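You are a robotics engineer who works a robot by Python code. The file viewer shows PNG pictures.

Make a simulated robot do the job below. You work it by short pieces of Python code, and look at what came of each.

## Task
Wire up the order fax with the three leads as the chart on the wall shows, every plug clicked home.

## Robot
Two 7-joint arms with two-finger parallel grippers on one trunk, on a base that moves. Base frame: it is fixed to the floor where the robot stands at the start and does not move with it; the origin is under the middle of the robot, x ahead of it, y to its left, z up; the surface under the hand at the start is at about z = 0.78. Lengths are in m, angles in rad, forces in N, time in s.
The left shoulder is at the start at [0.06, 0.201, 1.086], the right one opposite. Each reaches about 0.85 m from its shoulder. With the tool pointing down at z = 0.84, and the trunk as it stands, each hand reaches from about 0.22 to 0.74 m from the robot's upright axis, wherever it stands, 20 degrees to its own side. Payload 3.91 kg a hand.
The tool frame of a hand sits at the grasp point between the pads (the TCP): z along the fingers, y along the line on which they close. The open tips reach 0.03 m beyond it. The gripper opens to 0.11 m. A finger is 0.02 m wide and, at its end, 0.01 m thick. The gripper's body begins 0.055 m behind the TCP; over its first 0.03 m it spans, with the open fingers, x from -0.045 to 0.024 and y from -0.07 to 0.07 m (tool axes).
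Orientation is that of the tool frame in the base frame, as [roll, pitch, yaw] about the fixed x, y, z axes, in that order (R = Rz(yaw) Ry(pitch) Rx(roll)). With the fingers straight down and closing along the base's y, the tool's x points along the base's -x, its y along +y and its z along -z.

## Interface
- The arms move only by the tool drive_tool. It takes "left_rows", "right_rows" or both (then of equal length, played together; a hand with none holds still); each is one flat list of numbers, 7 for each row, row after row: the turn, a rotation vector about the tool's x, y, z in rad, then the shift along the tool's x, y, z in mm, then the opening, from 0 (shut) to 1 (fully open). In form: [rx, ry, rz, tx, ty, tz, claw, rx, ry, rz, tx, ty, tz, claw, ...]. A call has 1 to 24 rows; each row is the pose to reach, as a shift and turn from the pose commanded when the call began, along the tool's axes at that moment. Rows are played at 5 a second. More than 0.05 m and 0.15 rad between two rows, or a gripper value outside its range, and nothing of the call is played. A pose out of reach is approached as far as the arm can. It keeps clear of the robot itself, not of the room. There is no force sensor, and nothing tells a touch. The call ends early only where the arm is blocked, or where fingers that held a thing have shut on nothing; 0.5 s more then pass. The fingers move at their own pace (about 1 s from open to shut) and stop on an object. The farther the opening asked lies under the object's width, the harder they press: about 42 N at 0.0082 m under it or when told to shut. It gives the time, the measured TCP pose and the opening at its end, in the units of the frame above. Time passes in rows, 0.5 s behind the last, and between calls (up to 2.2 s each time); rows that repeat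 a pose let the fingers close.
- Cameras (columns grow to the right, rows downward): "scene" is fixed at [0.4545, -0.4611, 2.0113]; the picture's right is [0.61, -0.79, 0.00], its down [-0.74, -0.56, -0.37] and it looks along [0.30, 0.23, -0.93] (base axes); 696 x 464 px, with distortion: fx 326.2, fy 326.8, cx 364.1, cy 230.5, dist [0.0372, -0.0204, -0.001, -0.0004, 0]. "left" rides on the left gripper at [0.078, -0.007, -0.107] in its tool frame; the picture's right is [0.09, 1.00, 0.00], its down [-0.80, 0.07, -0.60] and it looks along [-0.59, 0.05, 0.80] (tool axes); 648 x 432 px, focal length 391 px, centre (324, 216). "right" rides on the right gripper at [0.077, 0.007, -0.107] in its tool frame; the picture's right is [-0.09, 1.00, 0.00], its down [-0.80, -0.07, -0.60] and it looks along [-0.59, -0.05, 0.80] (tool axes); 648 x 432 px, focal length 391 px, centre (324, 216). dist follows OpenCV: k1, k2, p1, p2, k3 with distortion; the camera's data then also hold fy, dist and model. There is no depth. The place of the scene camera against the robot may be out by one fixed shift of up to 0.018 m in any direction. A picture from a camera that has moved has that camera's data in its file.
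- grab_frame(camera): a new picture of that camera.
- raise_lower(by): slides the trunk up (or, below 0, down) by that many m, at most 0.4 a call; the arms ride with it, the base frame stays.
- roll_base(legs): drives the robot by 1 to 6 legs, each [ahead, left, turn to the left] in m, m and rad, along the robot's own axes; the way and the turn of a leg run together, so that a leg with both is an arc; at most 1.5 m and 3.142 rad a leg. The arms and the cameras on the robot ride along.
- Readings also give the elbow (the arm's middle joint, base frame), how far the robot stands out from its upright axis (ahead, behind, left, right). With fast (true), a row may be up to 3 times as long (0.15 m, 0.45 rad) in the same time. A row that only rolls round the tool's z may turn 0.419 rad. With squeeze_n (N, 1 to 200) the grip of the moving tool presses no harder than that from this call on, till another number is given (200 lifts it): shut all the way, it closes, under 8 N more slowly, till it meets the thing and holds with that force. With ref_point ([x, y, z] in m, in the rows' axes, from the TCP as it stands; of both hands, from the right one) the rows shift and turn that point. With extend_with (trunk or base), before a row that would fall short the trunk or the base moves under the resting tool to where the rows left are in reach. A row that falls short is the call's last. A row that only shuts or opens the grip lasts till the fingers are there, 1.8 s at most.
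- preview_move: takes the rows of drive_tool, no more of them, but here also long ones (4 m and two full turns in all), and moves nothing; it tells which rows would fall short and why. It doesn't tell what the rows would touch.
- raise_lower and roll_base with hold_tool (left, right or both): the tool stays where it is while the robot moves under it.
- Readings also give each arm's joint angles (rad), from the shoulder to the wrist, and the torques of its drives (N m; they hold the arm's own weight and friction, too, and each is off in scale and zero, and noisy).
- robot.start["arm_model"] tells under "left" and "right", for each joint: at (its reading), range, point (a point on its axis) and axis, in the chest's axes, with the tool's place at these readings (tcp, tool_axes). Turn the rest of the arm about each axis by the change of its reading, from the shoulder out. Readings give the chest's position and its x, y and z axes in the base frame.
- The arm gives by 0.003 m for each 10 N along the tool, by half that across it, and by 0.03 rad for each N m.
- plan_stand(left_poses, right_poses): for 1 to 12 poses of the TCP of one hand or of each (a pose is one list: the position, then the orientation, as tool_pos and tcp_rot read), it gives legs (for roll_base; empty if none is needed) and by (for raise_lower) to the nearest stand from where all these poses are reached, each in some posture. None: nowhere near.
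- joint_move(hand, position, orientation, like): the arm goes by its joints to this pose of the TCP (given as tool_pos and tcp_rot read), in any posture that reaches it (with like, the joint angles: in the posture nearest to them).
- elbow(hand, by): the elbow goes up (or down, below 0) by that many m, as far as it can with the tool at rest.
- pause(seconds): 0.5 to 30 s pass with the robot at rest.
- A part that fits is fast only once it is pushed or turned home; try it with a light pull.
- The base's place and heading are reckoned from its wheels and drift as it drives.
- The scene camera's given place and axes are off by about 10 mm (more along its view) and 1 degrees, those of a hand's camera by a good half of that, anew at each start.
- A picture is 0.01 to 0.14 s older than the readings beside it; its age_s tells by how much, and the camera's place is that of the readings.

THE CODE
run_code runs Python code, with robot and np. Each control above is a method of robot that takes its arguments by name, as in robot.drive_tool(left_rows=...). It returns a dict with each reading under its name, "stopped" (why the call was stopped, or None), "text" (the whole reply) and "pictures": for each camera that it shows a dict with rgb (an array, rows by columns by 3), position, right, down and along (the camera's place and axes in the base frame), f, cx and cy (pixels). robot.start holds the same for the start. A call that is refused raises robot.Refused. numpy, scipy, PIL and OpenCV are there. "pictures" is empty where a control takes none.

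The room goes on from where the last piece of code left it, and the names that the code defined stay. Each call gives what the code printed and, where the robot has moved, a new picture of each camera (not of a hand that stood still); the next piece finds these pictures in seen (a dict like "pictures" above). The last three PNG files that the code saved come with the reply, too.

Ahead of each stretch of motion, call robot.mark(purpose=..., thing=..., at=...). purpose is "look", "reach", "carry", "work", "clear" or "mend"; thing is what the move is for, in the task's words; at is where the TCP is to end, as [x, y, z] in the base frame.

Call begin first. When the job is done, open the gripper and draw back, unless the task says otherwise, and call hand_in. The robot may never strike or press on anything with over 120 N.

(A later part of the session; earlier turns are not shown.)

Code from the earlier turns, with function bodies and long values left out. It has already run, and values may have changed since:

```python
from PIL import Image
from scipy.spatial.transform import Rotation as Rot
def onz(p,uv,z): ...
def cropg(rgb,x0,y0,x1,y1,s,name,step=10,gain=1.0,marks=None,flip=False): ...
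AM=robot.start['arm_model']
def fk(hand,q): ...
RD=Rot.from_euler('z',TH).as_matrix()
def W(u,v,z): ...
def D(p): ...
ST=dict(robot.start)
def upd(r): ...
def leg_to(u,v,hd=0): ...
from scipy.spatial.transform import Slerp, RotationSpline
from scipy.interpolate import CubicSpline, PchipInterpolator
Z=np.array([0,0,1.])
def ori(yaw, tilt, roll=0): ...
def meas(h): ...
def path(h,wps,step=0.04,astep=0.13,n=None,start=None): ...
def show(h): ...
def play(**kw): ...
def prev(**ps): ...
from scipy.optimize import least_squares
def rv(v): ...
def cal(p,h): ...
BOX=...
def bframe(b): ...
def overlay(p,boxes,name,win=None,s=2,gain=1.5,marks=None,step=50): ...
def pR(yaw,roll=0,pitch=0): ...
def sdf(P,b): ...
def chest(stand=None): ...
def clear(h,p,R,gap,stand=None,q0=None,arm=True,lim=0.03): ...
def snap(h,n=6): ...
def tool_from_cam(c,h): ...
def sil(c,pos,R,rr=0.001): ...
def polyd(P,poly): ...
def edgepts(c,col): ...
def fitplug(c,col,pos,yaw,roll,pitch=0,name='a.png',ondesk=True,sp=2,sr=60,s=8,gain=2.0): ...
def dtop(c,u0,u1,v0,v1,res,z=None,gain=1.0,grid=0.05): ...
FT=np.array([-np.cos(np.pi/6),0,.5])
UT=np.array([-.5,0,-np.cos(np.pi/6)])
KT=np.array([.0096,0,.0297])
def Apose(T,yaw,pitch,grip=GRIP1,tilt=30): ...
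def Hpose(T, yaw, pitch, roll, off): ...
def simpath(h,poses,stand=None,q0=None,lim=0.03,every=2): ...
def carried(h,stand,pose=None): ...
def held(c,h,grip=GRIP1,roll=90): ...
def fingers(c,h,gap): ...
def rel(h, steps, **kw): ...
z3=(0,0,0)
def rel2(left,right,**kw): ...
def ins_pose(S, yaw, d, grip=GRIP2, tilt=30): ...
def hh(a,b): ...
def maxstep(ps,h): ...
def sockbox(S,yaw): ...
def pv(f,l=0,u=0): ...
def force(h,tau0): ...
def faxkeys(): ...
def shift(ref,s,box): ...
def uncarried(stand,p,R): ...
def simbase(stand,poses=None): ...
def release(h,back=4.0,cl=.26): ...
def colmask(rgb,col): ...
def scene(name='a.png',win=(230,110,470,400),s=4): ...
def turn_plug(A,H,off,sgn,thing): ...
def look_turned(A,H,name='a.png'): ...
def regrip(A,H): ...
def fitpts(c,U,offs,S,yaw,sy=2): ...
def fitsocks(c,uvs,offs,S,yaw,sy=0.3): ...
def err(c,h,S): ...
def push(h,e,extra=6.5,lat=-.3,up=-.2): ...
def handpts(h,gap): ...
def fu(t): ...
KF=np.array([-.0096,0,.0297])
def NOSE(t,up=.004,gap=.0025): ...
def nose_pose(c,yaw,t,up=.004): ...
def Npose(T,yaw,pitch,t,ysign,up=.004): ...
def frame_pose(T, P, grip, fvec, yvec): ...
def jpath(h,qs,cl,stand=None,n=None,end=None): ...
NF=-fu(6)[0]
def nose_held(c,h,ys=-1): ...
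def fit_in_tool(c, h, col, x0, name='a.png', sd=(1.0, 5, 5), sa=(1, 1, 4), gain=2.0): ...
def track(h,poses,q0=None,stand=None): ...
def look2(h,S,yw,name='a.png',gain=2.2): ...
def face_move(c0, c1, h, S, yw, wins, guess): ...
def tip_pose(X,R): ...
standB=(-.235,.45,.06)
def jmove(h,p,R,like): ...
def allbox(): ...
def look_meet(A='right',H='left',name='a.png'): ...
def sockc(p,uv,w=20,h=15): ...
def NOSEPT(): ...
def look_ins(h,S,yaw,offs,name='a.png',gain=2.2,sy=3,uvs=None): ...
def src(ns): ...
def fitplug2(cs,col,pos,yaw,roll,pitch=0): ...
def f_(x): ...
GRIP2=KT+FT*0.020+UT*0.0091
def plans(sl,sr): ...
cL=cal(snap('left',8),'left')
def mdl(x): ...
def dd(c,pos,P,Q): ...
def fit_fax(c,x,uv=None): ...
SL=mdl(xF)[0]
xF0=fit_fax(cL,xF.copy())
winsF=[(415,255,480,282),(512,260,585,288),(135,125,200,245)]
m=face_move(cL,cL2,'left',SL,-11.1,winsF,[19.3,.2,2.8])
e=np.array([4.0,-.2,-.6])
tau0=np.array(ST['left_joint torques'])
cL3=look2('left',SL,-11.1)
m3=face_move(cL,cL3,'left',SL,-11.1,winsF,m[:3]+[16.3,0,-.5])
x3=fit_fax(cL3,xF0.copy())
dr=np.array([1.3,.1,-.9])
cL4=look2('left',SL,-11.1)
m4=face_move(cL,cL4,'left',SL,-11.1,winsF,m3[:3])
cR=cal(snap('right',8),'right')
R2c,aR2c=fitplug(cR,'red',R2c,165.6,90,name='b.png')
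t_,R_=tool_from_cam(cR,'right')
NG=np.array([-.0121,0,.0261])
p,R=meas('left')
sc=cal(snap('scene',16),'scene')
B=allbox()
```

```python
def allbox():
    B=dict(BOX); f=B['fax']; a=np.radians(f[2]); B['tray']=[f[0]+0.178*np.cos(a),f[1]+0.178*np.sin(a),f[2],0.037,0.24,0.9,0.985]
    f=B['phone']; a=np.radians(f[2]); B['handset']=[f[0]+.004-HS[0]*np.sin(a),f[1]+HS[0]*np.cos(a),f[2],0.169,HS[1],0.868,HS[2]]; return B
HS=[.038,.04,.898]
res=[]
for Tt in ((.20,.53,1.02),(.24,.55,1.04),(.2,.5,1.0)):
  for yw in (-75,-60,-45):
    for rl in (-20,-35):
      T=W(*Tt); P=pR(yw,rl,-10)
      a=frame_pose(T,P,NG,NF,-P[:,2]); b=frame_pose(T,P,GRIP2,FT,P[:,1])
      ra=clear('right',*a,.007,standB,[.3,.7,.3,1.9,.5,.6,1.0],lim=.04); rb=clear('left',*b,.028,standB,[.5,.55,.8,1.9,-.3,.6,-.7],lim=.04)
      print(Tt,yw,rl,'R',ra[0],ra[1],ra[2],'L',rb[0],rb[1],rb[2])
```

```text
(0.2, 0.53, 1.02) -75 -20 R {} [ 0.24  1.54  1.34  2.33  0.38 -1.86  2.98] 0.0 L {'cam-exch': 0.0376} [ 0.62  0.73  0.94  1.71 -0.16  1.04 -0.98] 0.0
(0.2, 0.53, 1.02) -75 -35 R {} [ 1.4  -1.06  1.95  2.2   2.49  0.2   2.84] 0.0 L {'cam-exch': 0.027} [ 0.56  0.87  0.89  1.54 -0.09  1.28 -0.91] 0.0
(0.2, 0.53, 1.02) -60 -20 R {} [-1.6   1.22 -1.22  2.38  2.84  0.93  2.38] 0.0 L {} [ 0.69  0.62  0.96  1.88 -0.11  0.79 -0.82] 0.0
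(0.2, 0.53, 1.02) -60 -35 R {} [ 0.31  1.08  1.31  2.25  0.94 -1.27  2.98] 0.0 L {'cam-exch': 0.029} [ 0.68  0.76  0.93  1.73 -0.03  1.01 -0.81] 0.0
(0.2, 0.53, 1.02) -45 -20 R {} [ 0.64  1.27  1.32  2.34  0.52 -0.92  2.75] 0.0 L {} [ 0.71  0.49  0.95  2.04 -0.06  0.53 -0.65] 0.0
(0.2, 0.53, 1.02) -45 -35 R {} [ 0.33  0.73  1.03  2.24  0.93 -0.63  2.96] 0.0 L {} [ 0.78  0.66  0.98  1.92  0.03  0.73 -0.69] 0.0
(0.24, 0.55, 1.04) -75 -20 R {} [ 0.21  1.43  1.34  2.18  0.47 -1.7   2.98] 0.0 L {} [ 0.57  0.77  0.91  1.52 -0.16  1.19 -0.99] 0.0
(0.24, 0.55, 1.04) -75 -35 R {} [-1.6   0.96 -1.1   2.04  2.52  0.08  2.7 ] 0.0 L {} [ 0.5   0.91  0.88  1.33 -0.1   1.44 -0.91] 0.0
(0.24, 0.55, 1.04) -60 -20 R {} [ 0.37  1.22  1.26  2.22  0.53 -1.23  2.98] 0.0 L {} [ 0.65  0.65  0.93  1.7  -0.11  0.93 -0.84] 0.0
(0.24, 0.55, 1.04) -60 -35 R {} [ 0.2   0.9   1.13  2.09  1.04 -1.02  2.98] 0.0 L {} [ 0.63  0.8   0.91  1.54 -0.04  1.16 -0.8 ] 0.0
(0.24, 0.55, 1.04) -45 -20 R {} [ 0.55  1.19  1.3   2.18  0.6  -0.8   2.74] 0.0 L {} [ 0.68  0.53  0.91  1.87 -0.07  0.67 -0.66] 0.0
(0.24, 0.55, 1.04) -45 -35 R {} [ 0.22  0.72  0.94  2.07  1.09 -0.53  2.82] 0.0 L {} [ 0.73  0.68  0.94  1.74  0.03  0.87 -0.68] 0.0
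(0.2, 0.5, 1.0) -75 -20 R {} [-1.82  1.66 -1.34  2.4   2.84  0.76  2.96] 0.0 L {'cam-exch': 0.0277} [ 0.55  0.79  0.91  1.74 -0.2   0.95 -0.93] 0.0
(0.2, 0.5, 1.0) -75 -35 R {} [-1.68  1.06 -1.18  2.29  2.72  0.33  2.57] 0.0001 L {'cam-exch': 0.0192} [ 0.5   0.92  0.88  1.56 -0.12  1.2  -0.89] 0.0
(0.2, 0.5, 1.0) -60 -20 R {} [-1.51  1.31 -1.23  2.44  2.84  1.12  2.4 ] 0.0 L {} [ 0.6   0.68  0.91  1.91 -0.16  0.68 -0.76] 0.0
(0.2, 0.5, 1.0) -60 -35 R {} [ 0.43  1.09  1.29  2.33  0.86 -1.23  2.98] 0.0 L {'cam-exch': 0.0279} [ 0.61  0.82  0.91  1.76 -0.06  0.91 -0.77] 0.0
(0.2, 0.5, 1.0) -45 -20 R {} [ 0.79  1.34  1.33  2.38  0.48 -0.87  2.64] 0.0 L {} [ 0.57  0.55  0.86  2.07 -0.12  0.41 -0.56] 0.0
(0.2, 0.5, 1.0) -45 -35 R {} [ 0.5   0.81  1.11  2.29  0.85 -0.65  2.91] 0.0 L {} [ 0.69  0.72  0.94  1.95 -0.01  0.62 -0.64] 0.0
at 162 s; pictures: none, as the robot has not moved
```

```python
import time
c0,Cc=chest(standB); qR0=np.array([.2,.65,.2,1.8,.3,.7,0.]); qL0=np.array([.1,.9,.1,1.5,-.4,.5,.1])
rgs=np.array(AM['left']['range'])
def plug_from(h,q,ys=1):
    p,R,pts,_=fk(h,q); p=c0+Cc@p; R=Cc@R
    if h=='right': f=R@NF; up=ys*R[:,1]; return p+R@NG,np.stack([f,np.cross(up,f),up],1),p,R
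    f=R@FT; up=R@UT; return p+R@GRIP2,np.stack([f,np.cross(up,f),up],1),p,R
wq=np.array([1,1,1,1,.5,.7,.35])
def cost(x,ys):
    a=plug_from('right',x[:7],ys); b=plug_from('left',x[7:]); d=D(a[0])
    return np.r_[(a[0]-b[0])*300,Rot.from_matrix(a[1].T@b[1]).as_rotvec()*60,(x[:7]-qR0)*wq,(x[7:]-qL0)*wq,(d-[.24,.56,1.04])/[.08,.03,.04],max(0,.45-x[5])*8,max(0,.45-x[12])*8]
rng=np.random.default_rng(0); t0=time.time(); out=[]
for ys in (1,-1):
    for k in range(5):
        x0=np.r_[qR0,qL0]+rng.normal(0,1,14)*np.tile([.3,.2,.4,.2,.6,.2,1.5],2); lo=np.tile(rgs[:,0]+.25,2); hi=np.tile(rgs[:,1]-.25,2)
        o=least_squares(cost,np.clip(x0,lo+.01,hi-.01),bounds=(lo,hi),args=(ys,),max_nfev=60)
        a=plug_from('right',o.x[:7],ys); out.append((o.cost,ys,o.x))
        print(ys,round(o.cost,2),np.round(D(a[0]),3),'rpy',np.round(Rot.from_matrix(RD.T@a[1]).as_euler('xyz',degrees=True)),np.round(o.x[:7],2),np.round(o.x[7:],2))
print(time.time()-t0)
```

```text
1 2.39 [0.24  0.557 1.04 ] rpy [-47.  64. 101.] [0.46 1.45 0.72 2.01 2.02 1.14 2.75] [-0.01  0.28  0.46  2.16 -1.52  0.44 -2.3 ]
1 0.79 [0.239 0.559 1.039] rpy [  24.   25. -149.] [ 0.13  0.87  0.41  1.57  0.73  0.98 -1.  ] [ 0.04  0.49  0.35  1.6  -0.18  1.01 -2.51]
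1 0.77 [0.249 0.559 1.038] rpy [  57.   25. -153.] [-0.09  0.61  0.4   1.78  0.16  0.45 -0.29] [0.15 0.54 0.14 1.63 0.55 1.01 2.71]
1 2.12 [0.279 0.56  1.038] rpy [  82.   74. -134.] [0.13 0.84 0.49 2.07 2.61 0.7  2.75] [0.03 0.37 0.04 2.02 1.39 0.44 1.28]
1 2.39 [0.241 0.557 1.04 ] rpy [-44.  64. 104.] [0.47 1.44 0.73 2.02 2.05 1.13 2.75] [-0.01  0.29  0.46  2.14 -1.43  0.44 -2.38]
-1 1.36 [0.268 0.559 1.037] rpy [  8.  -4. -50.] [0.24 1.07 0.59 2.11 2.56 1.12 0.84] [-0.03  0.34  0.21  1.92 -0.21  0.45 -0.66]
-1 0.63 [0.241 0.559 1.039] rpy [-52.  15. -43.] [-0.03  0.63  0.5   1.76 -0.1   0.45 -1.85] [ 0.2   0.65  0.25  1.46  0.34  1.33 -0.49]
-1 0.77 [0.253 0.559 1.038] rpy [-13.  11. -18.] [0.13 0.8  0.34 1.82 1.44 0.71 2.37] [-0.06  0.39  0.27  1.78 -0.28  0.79  0.13]
-1 0.77 [0.253 0.559 1.038] rpy [-13.  11. -18.] [0.13 0.8  0.34 1.82 1.44 0.71 2.37] [-0.06  0.39  0.27  1.78 -0.28  0.79  0.13]
-1 4.66 [0.242 0.56  1.038] rpy [  58.  -34. -109.] [-1.32  1.81 -0.85  1.9  -2.11  1.76  1.27] [0.42 0.63 0.15 2.02 1.47 1.05 2.75]
2.3470616340637207
at 162 s; pictures: none, as the robot has not moved
```

```python
T=W(.24,.60,1.04); PH_=pR(-135,24,22)
aR=frame_pose(T,PH_,NG,NF,PH_[:,2]); GRIP2=KT+FT*0.020+UT*0.0094; aL=frame_pose(T,PH_,GRIP2,FT,PH_[:,1])
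print(clear('right',*aR,.007,standB,[0.13,0.87,0.41,1.57,0.73,0.98,-1.],lim=.05)); print(clear('left',*aL,.028,standB,[0.04,0.49,0.35,1.6,-0.18,1.01,-2.51],lim=.05)); print(hh((*aL,.26),(*aR,.06)))
wR=uncarried(standB,*aR); print(D(wR[0]))
pr,Rr=meas('right'); sl_=Slerp([0,1],Rot.from_matrix([Rr,wR[1]])); rr=lambda a: sl_(a).as_matrix()
wr=[(pr+Z*.04,Rr,0),(W(.09,.14,.97),rr(.15),0),(W(.035,.28,1.04),rr(.45),0),(W(.04,.48,1.055),rr(.8),0),(*wR,0)]
psr=path('right',wr,step=.036); n=len(psr)
p,R=meas('left'); wL=uncarried(standB,W(.385,.87,1.075),ori(-9.8,15))
wl=[(p-R[:,2]*.05,R,.26),(W(.10,.44,.98),ori(-10,24),.4),(W(.15,.64,1.07),ori(-10,18),.55),(*wL,.65)]
psl=path('left',wl,n=n-3); psl+= [psl[-1]]*3
print(n,maxstep(psl,'left'),maxstep(psr,'right'))
ql=simpath('left',psl,every=2); qr=simpath('right',psr,every=3); print([float(round(hh(a,b),3)) for a,b in zip(psl,psr)]); prev(left=psl,right=psr)
```

```text
({}, array([-0.03,  1.04,  0.36,  1.25,  0.6 ,  1.25, -0.84]), 0.0)
({}, array([ 0.11,  0.43,  0.29,  1.64, -0.12,  0.98, -2.41]), 0.0)
0.007509860398609393
[0.1199 0.5667 1.0428]
22 (np.float64(0.040157853566459276), 0.027379442776322965) (np.float64(0.03540470598921985), 0.10838356252493087)
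1 [0.096 0.347 0.893] {} [-0.53  1.06  0.3   1.74 -1.56  0.7   1.73] 0.0
3 [0.098 0.393 0.937] {} [-0.42  0.89  0.37  1.82 -1.39  0.73  1.51] 0.0
5 [0.102 0.447 0.982] {} [-0.26  0.73  0.46  1.85 -1.19  0.79  1.23] 0.0
7 [0.119 0.515 1.014] {} [-0.06  0.6   0.53  1.84 -1.03  0.82  0.94] 0.0
9 [0.136 0.586 1.046] {} [ 0.14  0.51  0.6   1.76 -0.86  0.9   0.62] 0.0
11 [0.158 0.656 1.07 ] {} [ 0.3   0.48  0.63  1.63 -0.75  1.    0.34] 0.0
13 [0.191 0.723 1.071] {} [ 0.4   0.55  0.63  1.45 -0.71  1.07  0.14] 0.0
15 [0.22  0.783 1.073] {} [ 0.45  0.64  0.62  1.23 -0.7   1.16 -0.04] 0.0
17 [0.248 0.838 1.074] {} [ 0.46  0.75  0.61  0.97 -0.7   1.27 -0.19] 0.0
19 [0.261 0.865 1.074] {} [ 0.45  0.82  0.6   0.81 -0.71  1.34 -0.28] 0.0
21 [0.261 0.865 1.074] {} [ 0.45  0.82  0.6   0.81 -0.71  1.34 -0.28] 0.0
2 [0.141 0.089 0.883] {} [ 0.16  0.66 -0.36  1.66 -0.06  0.62 -0.12] 0.0
5 [0.101 0.129 0.951] {} [ 0.13  0.43 -0.3   1.8  -0.04  0.75 -0.2 ] 0.0
8 [0.065 0.204 1.002] {} [ 0.11  0.27 -0.18  1.91  0.1   0.9  -0.35] 0.0
11 [0.036 0.295 1.041] {} [ 0.08  0.23 -0.05  1.97  0.32  1.01 -0.51] 0.0
14 [0.038 0.398 1.049] {} [ 0.03  0.39  0.1   1.92  0.53  1.   -0.66] 0.0
17 [0.048 0.487 1.054] {} [-0.01  0.62  0.23  1.77  0.65  1.02 -0.79] 0.0
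20 [0.102 0.548 1.045] {} [-0.04  0.92  0.29  1.4   0.65  1.19 -0.86] 0.0
21 [0.12  0.567 1.043] {} [-0.06  1.03  0.31  1.25  0.64  1.27 -0.87] 0.0
[0.15, 0.158, 0.171, 0.183, 0.197, 0.213, 0.233, 0.246, 0.259, 0.273, 0.288, 0.299, 0.307, 0.309, 0.311, 0.314, 0.317, 0.321, 0.325, 0.3, 0.277, 0.254]
every row is in reach
at 162 s; pictures: scene
```

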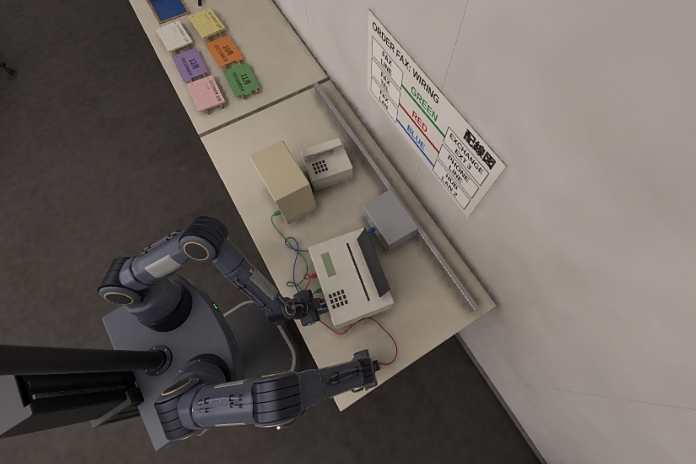

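```python
robot.mark(purpose='carry',thing='red plug toward the phone',at=wR[0].tolist())
play(left=psl[:13],right=psr[:13])
sc=scene('a.png',(250,210,420,390),6)
```

```text
left desk [0.1781 0.6898 1.07  ] yaw -9.8 z [ 0.2901 -0.0509 -0.9556] gap 0.0628 q [0.323, 0.51, 0.593, 1.531, -0.709, 1.03, 0.223] tau [-4.48, -12.7, 4.09, -5.37, -0.1, -0.38, 0.03] t 165.7
right desk [0.0369 0.3334 1.0422] yaw 22.8 z [-0.0848  0.6246 -0.7763] gap 0.0068 q [0.07, 0.276, 0.016, 1.962, 0.386, 1.004, -0.552] tau [-3.49, -9.67, 2.71, -4.5, 0.52, 0.32, -0.19] t 165.7
at 166 s; pictures: scene, right, left, a.png
```

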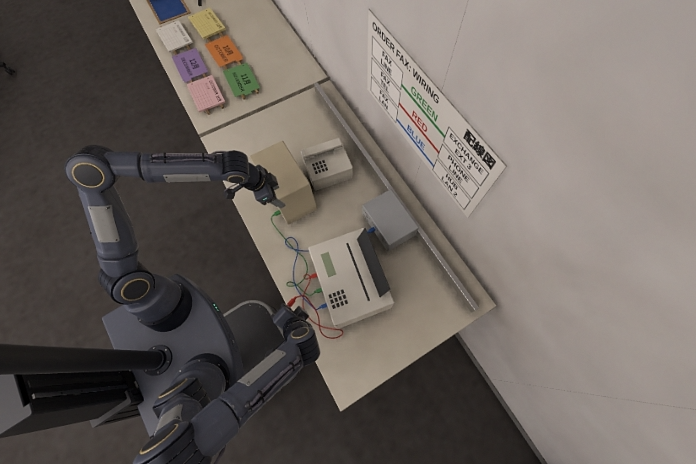

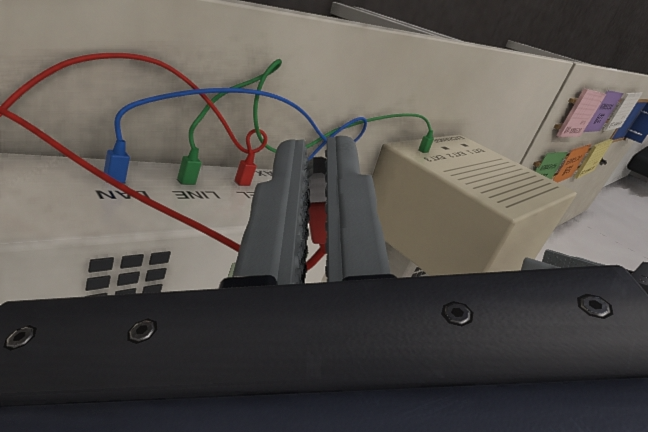

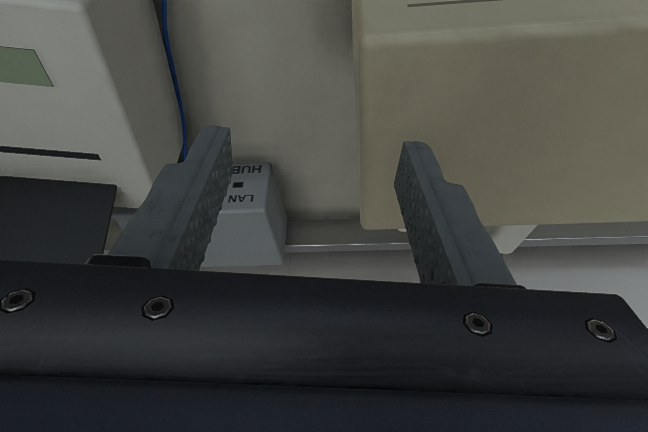

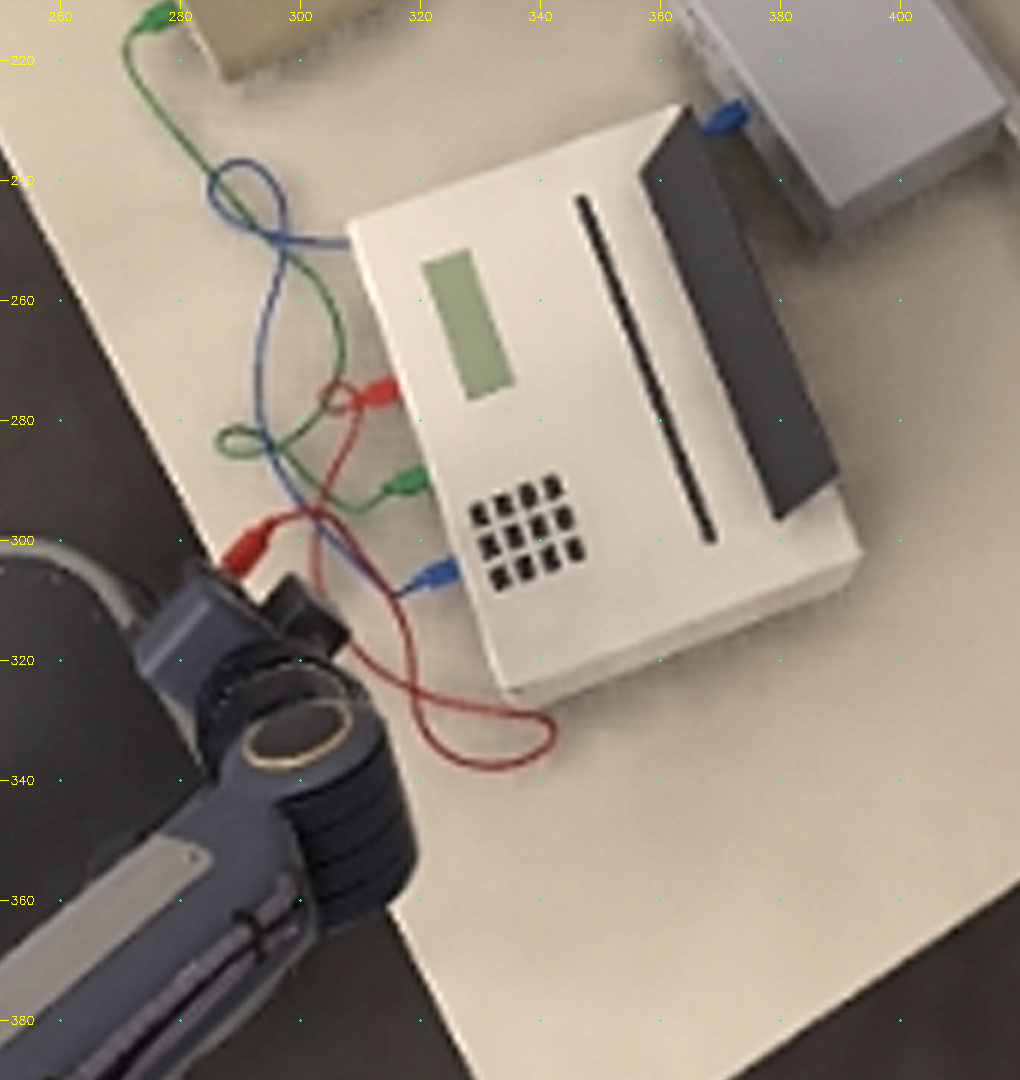

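```python
play(left=psl[13:],right=psr[13:])
sc=scene('a.png',(220,160,400,360),5)
```

```text
left desk [0.2605 0.8656 1.0745] yaw -10.0 z [ 0.2536 -0.0421 -0.9664] gap 0.072 q [0.445, 0.805, 0.578, 0.82, -0.684, 1.335, -0.284] tau [-5.82, -17.27, 3.59, -4.82, 0.04, -0.37, 0.08] t 169.2
right desk [0.1198 0.5655 1.0441] yaw 85.1 z [-0.4653  0.8204 -0.3323] gap 0.0068 q [-0.061, 1.012, 0.309, 1.272, 0.651, 1.26, -0.873] tau [-6.4, -17.91, 4.58, -4.15, 0.93, 0.53, -0.2] t 169.2
at 169 s; pictures: scene, right, left, a.png
```

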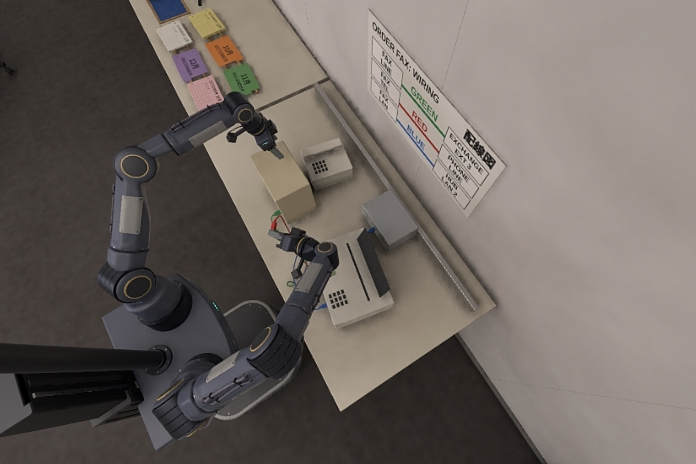

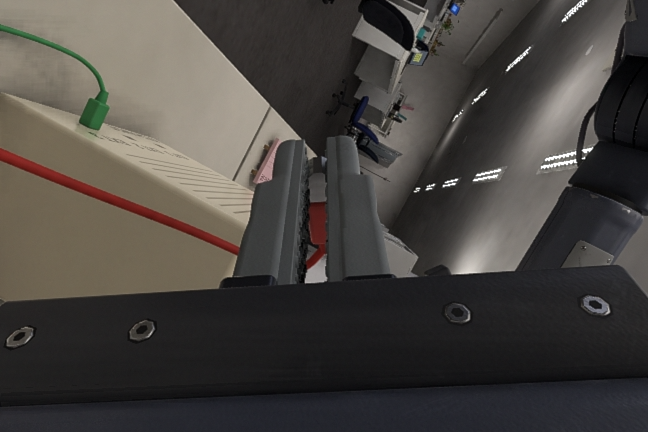

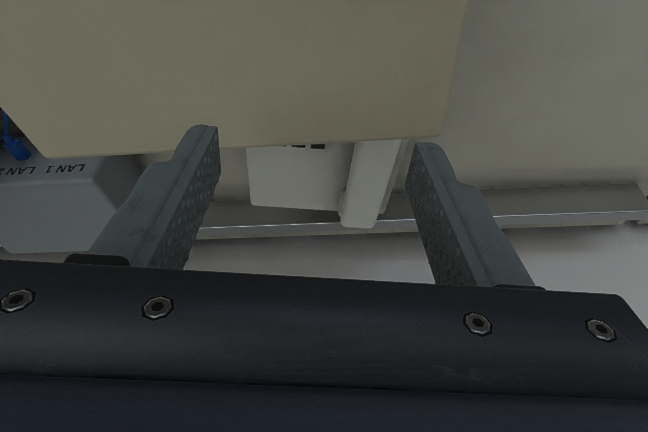

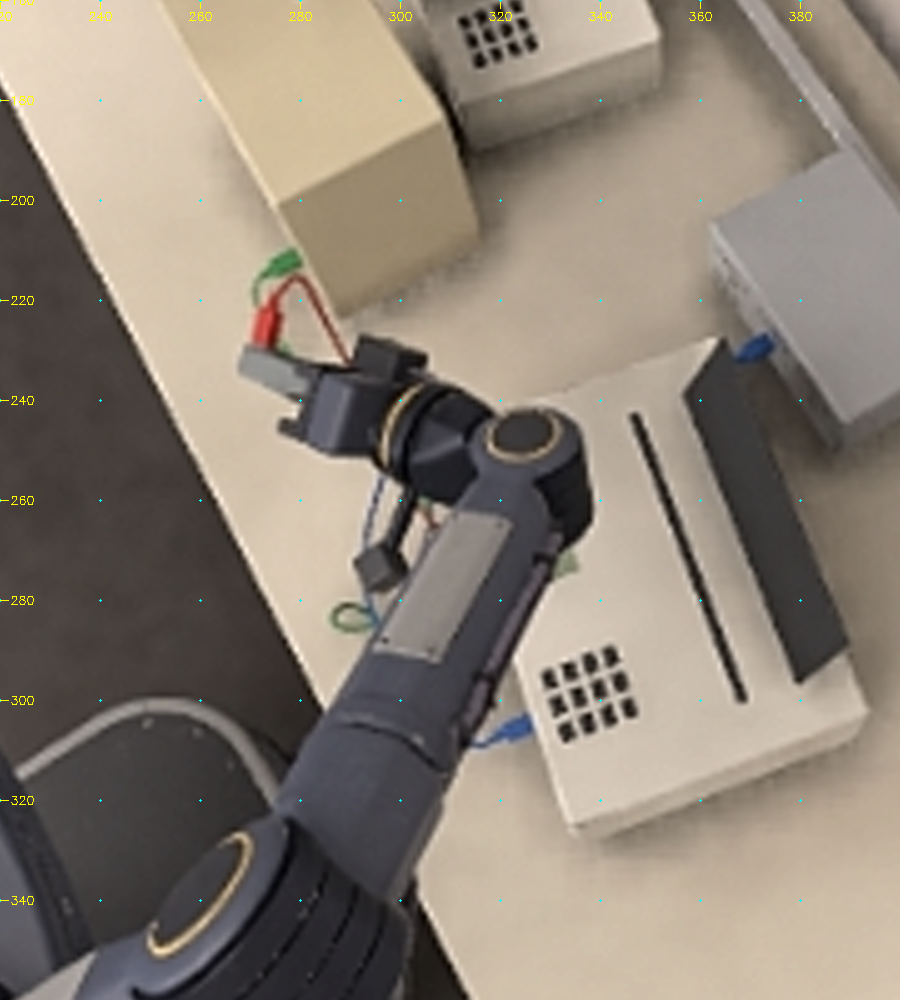

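```python
cP0=cal(snap('left',8),'left'); simbase(standB)
robot.mark(purpose='reach',thing='phone',at=W(.46,.882,.905).tolist())
r=upd(robot.roll_base(legs=[leg_to(*standB)])); print(r['stopped'],D(chest()[0])); show('left'); show('right')
cP1=cal(snap('left',8),'left'); B=allbox(); overlay(cP1,[bframe(B[k]) for k in('phone','handset','exch','hub','rail')],'a.png',None,2,1.8)
sc=scene('b.png',(220,110,420,360),4)
```

```text
0.33 left [0.302 0.867 1.077] {}
0.33 right [0.161 0.567 1.045] {}
0.66 left [0.342 0.868 1.077] {}
0.66 right [0.202 0.568 1.045] {}
1 left [0.385 0.869 1.077] {}
1 right [0.244 0.569 1.045] {}
None [-0.2315  0.4524  1.0845]
left desk [0.3873 0.8735 1.0744] yaw -10.0 z [ 0.2536 -0.0421 -0.9664] gap 0.072 q [0.443, 0.805, 0.578, 0.819, -0.684, 1.337, -0.286] tau [-5.69, -16.95, 3.66, -5.16, 0.06, -0.31, 0.02] t 171.3
right desk [0.2446 0.5733 1.0452] yaw 85.1 z [-0.4653  0.8204 -0.3323] gap 0.0068 q [-0.063, 1.012, 0.309, 1.272, 0.651, 1.26, -0.873] tau [-6.24, -17.84, 4.56, -4.3, 0.97, 0.44, -0.22] t 171.3
at 171 s; pictures: scene, right, left, a.png, b.png
```

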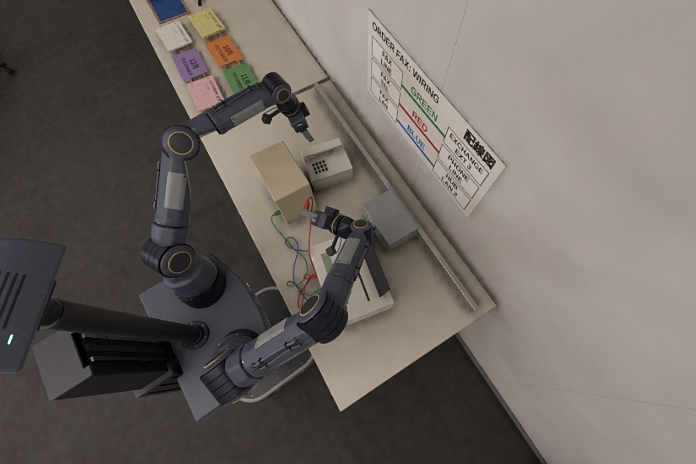

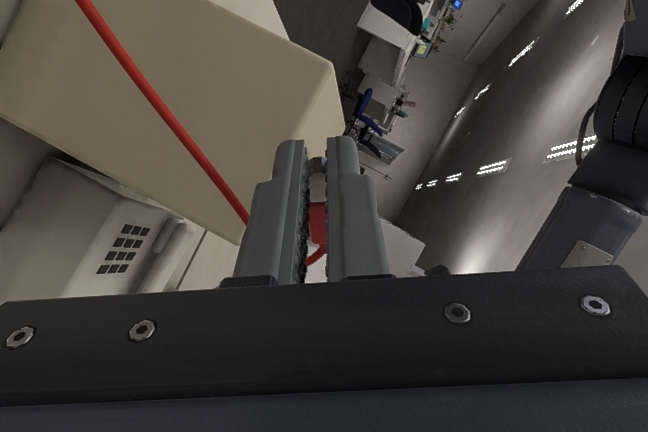

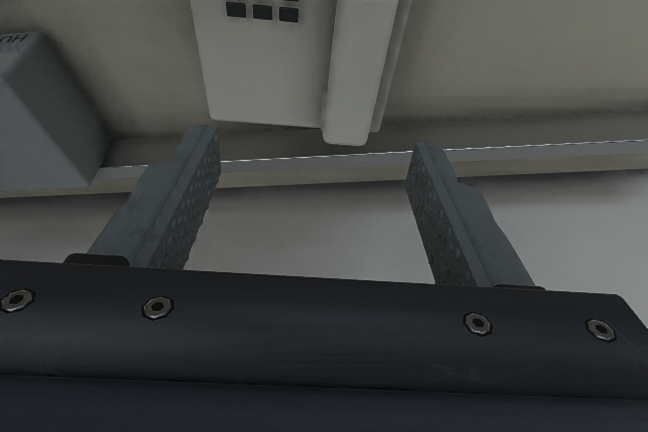

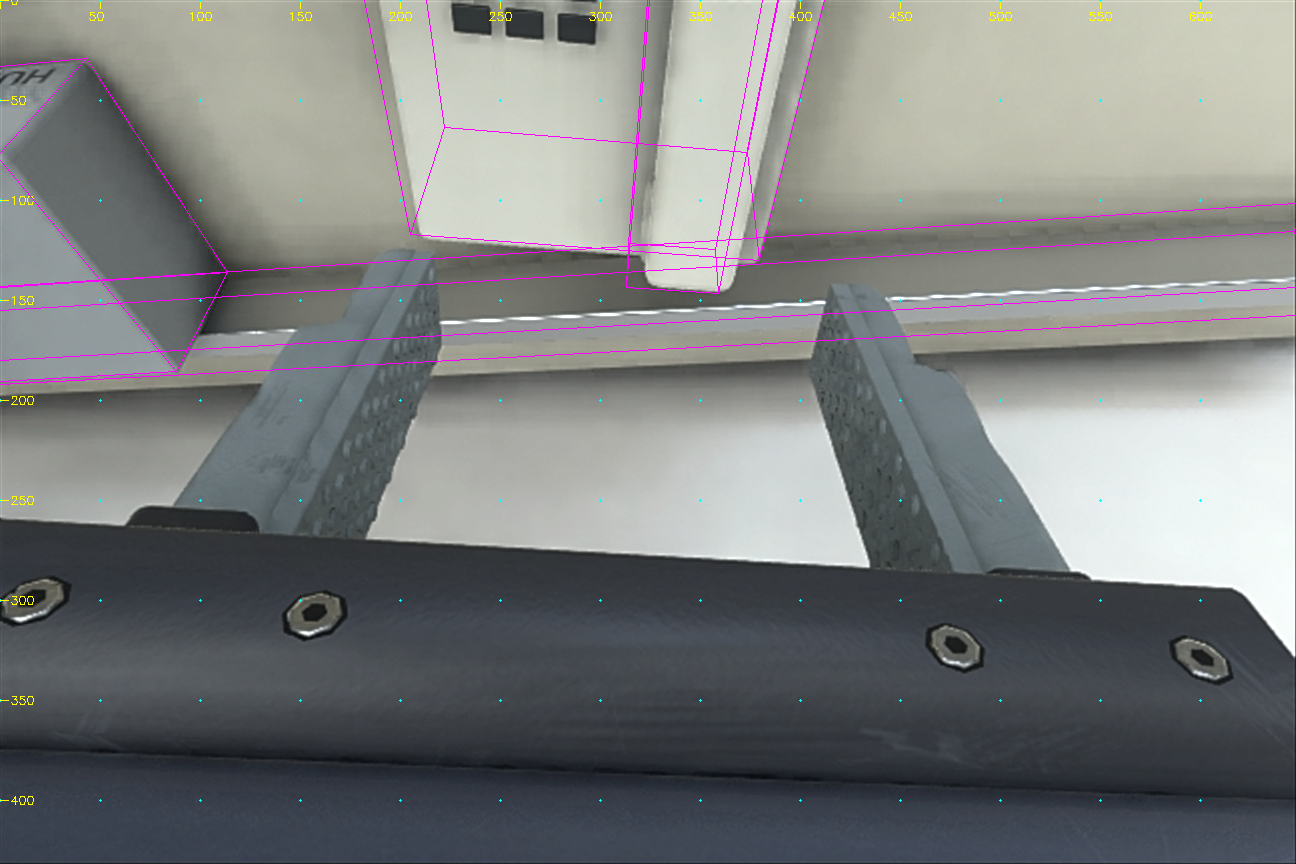

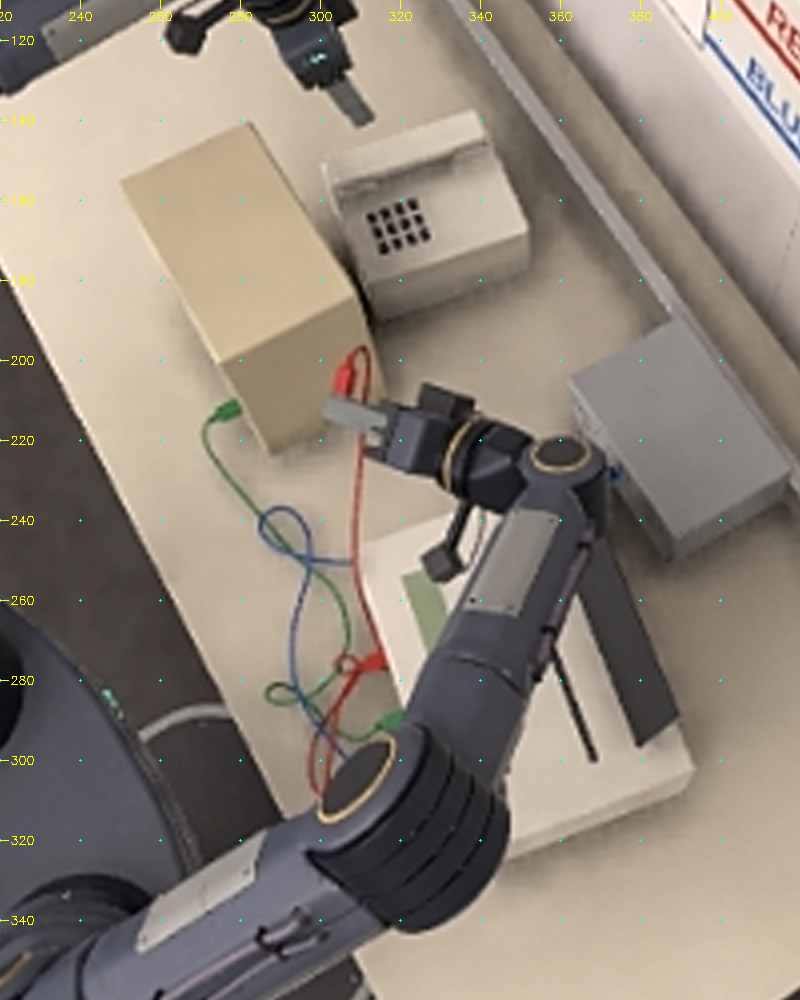

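```python
Image.fromarray(np.vstack([cropg(cP0['rgb'],230,130,430,240,6,None,gain=2.0,step=10),cropg(cP1['rgb'],200,60,400,170,6,None,gain=1.8,step=10)])).save('a.png')
cRr=cal(snap('right',8),'right'); overlay(cRr,[bframe(B[k]) for k in('phone','handset','exch')],'b.png',(0,130,240,310),5,1.7,step=10)
for uv in ((323,143),(367,146),(337,0),(397,0)): print(uv,D(onz(cP1,uv,.896)))
for uv in ((209,118),(380,132),(190,0),(412,0)): print(uv,D(onz(cP1,uv,.867)))
for uv in ((105,167),(225,161),(400,151),(640,139)): print(uv,D(onz(cP1,uv,.847)))
for uv in ((200,228),(400,220),(640,211)): print(uv,D(onz(cP0,uv,.847)))
```

```text
(323, 143) [0.5205 0.8615 0.896 ]
(367, 146) [0.5269 0.8996 0.896 ]
(337, 0) [0.4034 0.8811 0.896 ]
(397, 0) [0.4065 0.9188 0.896 ]
(209, 118) [0.5082 0.7579 0.867 ]
(380, 132) [0.5366 0.9133 0.867 ]
(190, 0) [0.4071 0.7773 0.867 ]
(412, 0) [0.4201 0.9328 0.867 ]
(105, 167) [0.5797 0.6111 0.847 ]
(225, 161) [0.5809 0.7479 0.847 ]
(400, 151) [0.5808 0.9367 0.847 ]
(640, 139) [0.5829 1.1763 0.847 ]
(200, 228) [0.571  0.6703 0.847 ]
(400, 220) [0.5722 0.9352 0.847 ]
(640, 211) [0.5747 1.2283 0.847 ]
at 171 s; pictures: a.png, b.png
```

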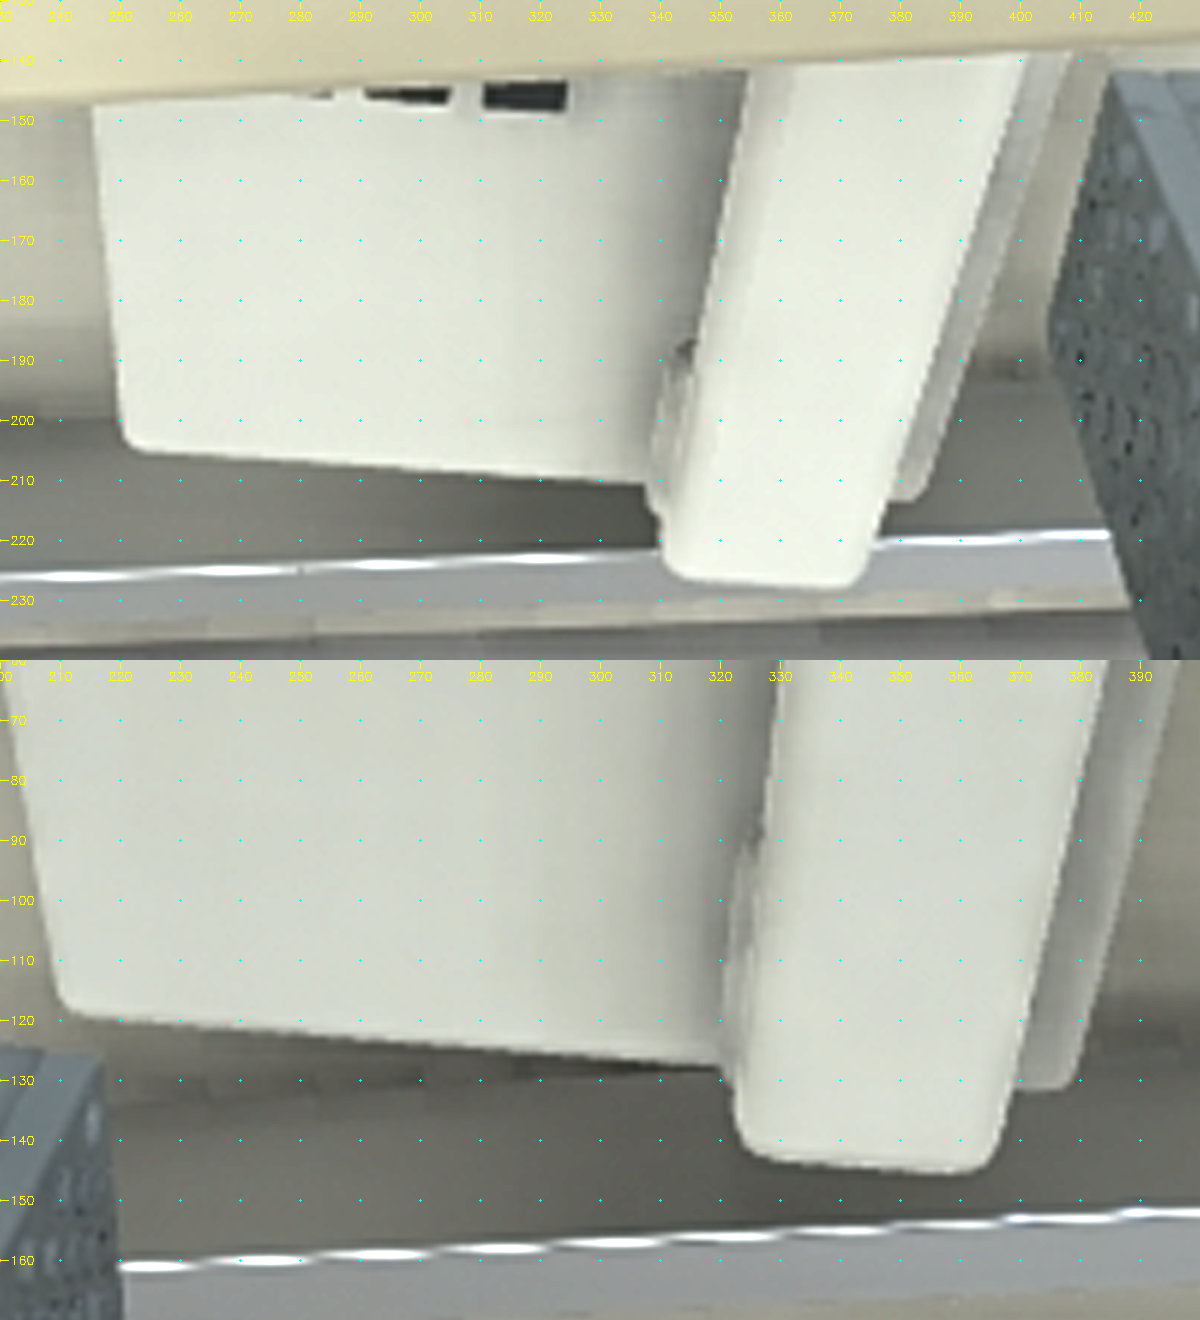

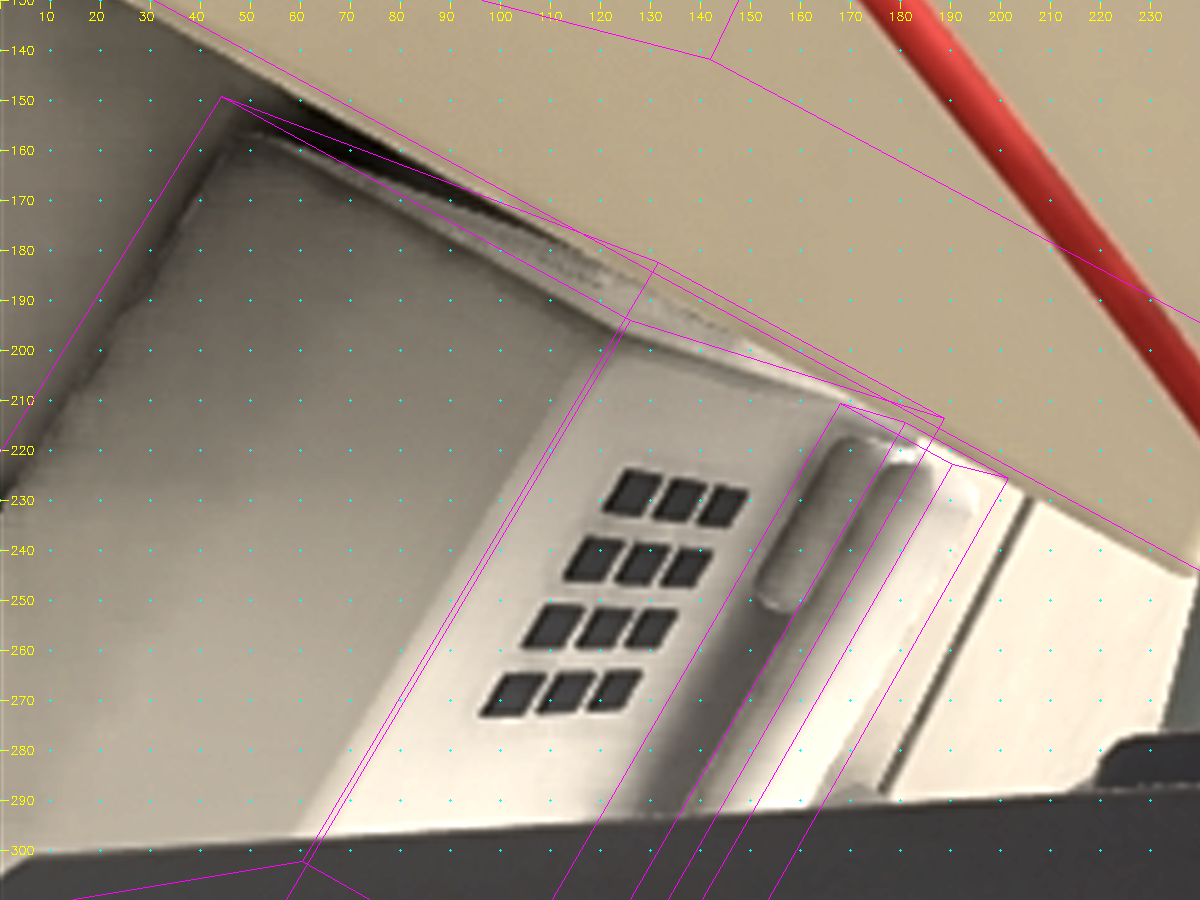

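```python
BOX['phone']=[.348,.865,-9.8,.177,.158,.78,.8675]; HS=[.044,.038,.896]; BOX['rail'][0]=.587
def phone_c(b): a=np.radians(b[2]); return np.array([b[0]+b[3]/2*np.cos(a),b[1]+b[3]/2*np.sin(a)])
def push_pose(cen,yaw,x,zt,tilt,lean,away=0.):
    P=pR(yaw); X=W(cen[0],cen[1],zt)+P[:,0]*x+P[:,1]*(.079+away)
    R=rv(-P[:,1]*np.radians(lean))@ori(yaw-90,tilt); return X-R@KF,R
cen0=phone_c(BOX['phone']); print(cen0)
for x in (-.025,-.015):
 for zt in (.838,):
  for tilt in (3,10):
   for lean in (8,14,20):
    a=push_pose(cen0,-9.8,x,zt,tilt,lean,.01); print(x,zt,tilt,lean,np.round(RD.T@a[1][:,2],2),clear('left',*a,.075,None,[.5,1.1,.5,.7,-.5,1.1,-1.8],lim=.03))
```

```text
[0.4352 0.8499]
-0.025 0.838 3 8 [ 0.13 -0.08 -0.99] ({'finger-phone': 0.0096, 'finger-handset': 0.0261, 'body-handset': 0.025, 'fore-exch': 0.0235}, array([ 0.42,  1.42,  0.38,  0.05, -0.57,  1.43, -2.23]), 0.0094)
-0.025 0.838 3 14 [ 0.23 -0.09 -0.97] ({'finger-phone': 0.0096, 'finger-handset': 0.026, 'body-handset': 0.0215, 'fore-exch': 0.0283}, array([ 0.5 ,  1.32,  0.45,  0.31, -0.58,  1.25, -2.2 ]), 0.0)
-0.025 0.838 3 20 [ 0.33 -0.11 -0.94] ({'finger-phone': 0.0096, 'finger-handset': 0.0257, 'body-exch': 0.029, 'body-handset': 0.0189, 'fore-exch': 0.0291}, array([ 0.59,  1.21,  0.5 ,  0.56, -0.57,  1.05, -2.17]), 0.0)
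-0.025 0.838 10 8 [ 0.11 -0.19 -0.98] ({'finger-phone': 0.0096, 'finger-handset': 0.0285, 'fore-exch': 0.021}, array([ 0.46,  1.42,  0.4 ,  0.05, -0.49,  1.48, -2.27]), 0.0246)
-0.025 0.838 10 14 [ 0.21 -0.21 -0.96] ({'finger-phone': 0.0096, 'finger-handset': 0.0278, 'fore-exch': 0.0179}, array([ 0.48,  1.42,  0.47,  0.05, -0.49,  1.43, -2.32]), 0.0099)
-0.025 0.838 10 20 [ 0.3  -0.23 -0.93] ({'finger-phone': 0.0096, 'finger-handset': 0.027, 'body-handset': 0.0283, 'fore-exch': 0.0241}, array([ 0.56,  1.34,  0.54,  0.25, -0.49,  1.28, -2.32]), 0.0)
-0.015 0.838 3 8 [ 0.13 -0.08 -0.99] ({'finger-phone': 0.0096, 'finger-handset': 0.0261, 'body-handset': 0.0241, 'fore-exch': 0.0234}, array([ 0.41,  1.43,  0.37,  0.05, -0.56,  1.41, -2.22]), 0.0159)
-0.015 0.838 3 14 [ 0.23 -0.09 -0.97] ({'finger-phone': 0.0096, 'finger-handset': 0.026, 'body-handset': 0.02, 'fore-exch': 0.0195}, array([ 0.44,  1.43,  0.44,  0.05, -0.56,  1.36, -2.26]), 0.0004)
-0.015 0.838 3 20 [ 0.33 -0.11 -0.94] ({'finger-phone': 0.0096, 'finger-handset': 0.0257, 'body-handset': 0.0172, 'fore-exch': 0.0269}, array([ 0.56,  1.26,  0.49,  0.47, -0.56,  1.09, -2.19]), 0.0)
-0.015 0.838 10 8 [ 0.11 -0.19 -0.98] ({'finger-phone': 0.0096, 'finger-handset': 0.0285, 'fore-exch': 0.0205}, array([ 0.45,  1.42,  0.38,  0.05, -0.47,  1.46, -2.26]), 0.0309)
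-0.015 0.838 10 14 [ 0.21 -0.21 -0.96] ({'finger-phone': 0.0096, 'finger-handset': 0.0278, 'body-handset': 0.0291, 'fore-exch': 0.0173}, array([ 0.47,  1.42,  0.45,  0.05, -0.47,  1.41, -2.31]), 0.0161)
-0.015 0.838 10 20 [ 0.3  -0.23 -0.93] ({'finger-phone': 0.0096, 'finger-handset': 0.027, 'body-handset': 0.0272, 'fore-exch': 0.0128}, array([ 0.5 ,  1.43,  0.53,  0.05, -0.47,  1.36, -2.36]), 0.0021)
at 171 s; pictures: none, as the robot has not moved
```

```python
PP=lambda cen,yaw,away=0.: push_pose(cen,yaw,-.025,.833,3,20,away)
p,R=meas('left'); a0=PP(cen0,-9.8,.012); CLP=.68
sl_=Slerp([0,1],Rot.from_matrix([R,a0[1]]))
wp=[(W(.405,.94,1.0),sl_(.75).as_matrix(),CLP),(a0[0]+Z*.06+RD[:,1]*.004,a0[1],CLP),(*a0,CLP)]
psA=path('left',wp); qA=simpath('left',psA,every=2); prev(left=psA); print(maxstep(psA,'left'))
cen1=np.array([.4955,.667]); s=np.linspace(0,1,15)
cu=cen0[0]+(cen1[0]-cen0[0])*PchipInterpolator([0,.2,.5,.8,1],[0,.1,.5,.9,1])(s); cv=cen0[1]+(cen1[1]-cen0[1])*s; cy=PchipInterpolator([0,.4,.65,1],[-9.8,4,5,0])(s)
psP=[(*PP((a,b),c_),CLP) for a,b,c_ in zip(cu,cv,cy)]
for i in range(1,15):
    ya=np.radians(cy[i]); d=np.array([cu[i]-cu[i-1],cv[i]-cv[i-1]]); fx=d@[np.cos(ya),np.sin(ya)]; fy=-d@[-np.sin(ya),np.cos(ya)]; w=np.radians(cy[i]-cy[i-1])
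    print(i,'mu %.2f'%(fx/fy),'x %.3f'%(-(0.007*w+.079*fx)/fy),'back corner %.3f'%(cu[i]+.0885*np.cos(ya)+.079*abs(np.sin(ya))))
ph=BOX['phone']; BOX['phone']=[0,3,0,.177,.158,.78,.8675]; simpath('left',psP,q0=qA,every=2,lim=.04); BOX['phone']=ph
rr_=(*meas('right'),0.06); print([float(round(hh(a,rr_),3)) for a in psP])
```

```text
1 [0.39  0.884 1.062] {} [ 0.47  0.83  0.6   0.81 -0.71  1.31 -0.49] 0.0
3 [0.393 0.896 1.049] {} [ 0.51  0.86  0.63  0.8  -0.73  1.29 -0.72] 0.0
5 [0.397 0.909 1.034] {} [ 0.54  0.9   0.67  0.78 -0.75  1.26 -0.98] 0.0
7 [0.401 0.923 1.019] {} [ 0.58  0.94  0.71  0.74 -0.77  1.25 -1.27] 0.0
9 [0.404 0.937 1.002] {} [ 0.6   0.99  0.74  0.68 -0.79  1.25 -1.56] 0.0
11 [0.411 0.95  0.962] {'finger-handset': 0.0254} [ 0.62  1.08  0.77  0.62 -0.81  1.22 -1.84] 0.0
13 [0.418 0.959 0.917] {'finger-phone': 0.0153, 'finger-handset': 0.0294} [ 0.63  1.18  0.78  0.54 -0.83  1.19 -2.11] 0.0
15 [0.418 0.957 0.86 ] {'finger-phone': 0.0116, 'finger-handset': 0.028, 'body-exch': 0.0299, 'body-handset': 0.0184, 'fore-exch': 0.0241} [ 0.65  1.27  0.77  0.54 -0.84  1.1  -2.12] 0.0
every row is in reach
(np.float64(0.02902627797030942), 0.1266357006965585)
1 mu 0.21 x -0.052 back corner 0.533
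2 mu 0.23 x -0.049 back corner 0.531
3 mu 0.23 x -0.044 back corner 0.530
4 mu 0.31 x -0.045 back corner 0.538
5 mu 0.39 x -0.044 back corner 0.546
6 mu 0.42 x -0.039 back corner 0.553
7 mu 0.38 x -0.034 back corner 0.560
8 mu 0.38 x -0.032 back corner 0.566
9 mu 0.40 x -0.033 back corner 0.573
10 mu 0.36 x -0.027 back corner 0.579
11 mu 0.27 x -0.015 back corner 0.583
12 mu 0.17 x -0.004 back corner 0.584
13 mu 0.15 x 0.001 back corner 0.585
14 mu 0.10 x 0.007 back corner 0.584
1 [0.411 0.93  0.86 ] {'finger-desk': 0.0355, 'body-exch': 0.0118, 'fore-exch': 0.0146} [ 0.67  1.19  0.73  0.76 -0.87  0.99 -1.92] 0.0
3 [0.407 0.901 0.86 ] {'finger-exch': 0.0363, 'finger-desk': 0.0355, 'body-exch': 0.0087, 'fore-exch': 0.0111} [ 0.66  1.13  0.66  0.92 -0.91  0.89 -1.68] 0.0
5 [0.412 0.872 0.86 ] {'finger-desk': 0.0355, 'body-exch': 0.0129, 'cam-exch': 0.0381, 'fore-exch': 0.0133} [ 0.6   1.11  0.62  0.99 -0.94  0.85 -1.51] 0.0
7 [0.423 0.846 0.86 ] {'finger-desk': 0.0355, 'body-exch': 0.0237, 'fore-exch': 0.0176} [ 0.54  1.12  0.59  0.99 -0.96  0.84 -1.43] 0.0
9 [0.435 0.819 0.86 ] {'finger-desk': 0.0355, 'body-exch': 0.0358, 'fore-exch': 0.0222} [ 0.48  1.15  0.58  0.97 -0.97  0.85 -1.37] 0.0
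11 [0.447 0.794 0.86 ] {'finger-desk': 0.0355, 'fore-exch': 0.0256} [ 0.43  1.17  0.57  0.93 -0.98  0.86 -1.35] 0.0
13 [0.457 0.769 0.86 ] {'finger-desk': 0.0355, 'fore-exch': 0.0281} [ 0.39  1.2   0.58  0.9  -0.98  0.88 -1.37] 0.0
14 [0.461 0.757 0.86 ] {'finger-desk': 0.0355, 'fore-exch': 0.029} [ 0.37  1.22  0.59  0.89 -0.98  0.88 -1.39] 0.0
[0.333, 0.314, 0.296, 0.279, 0.262, 0.248, 0.236, 0.226, 0.216, 0.207, 0.199, 0.193, 0.186, 0.181, 0.177]
at 171 s; pictures: scene
```

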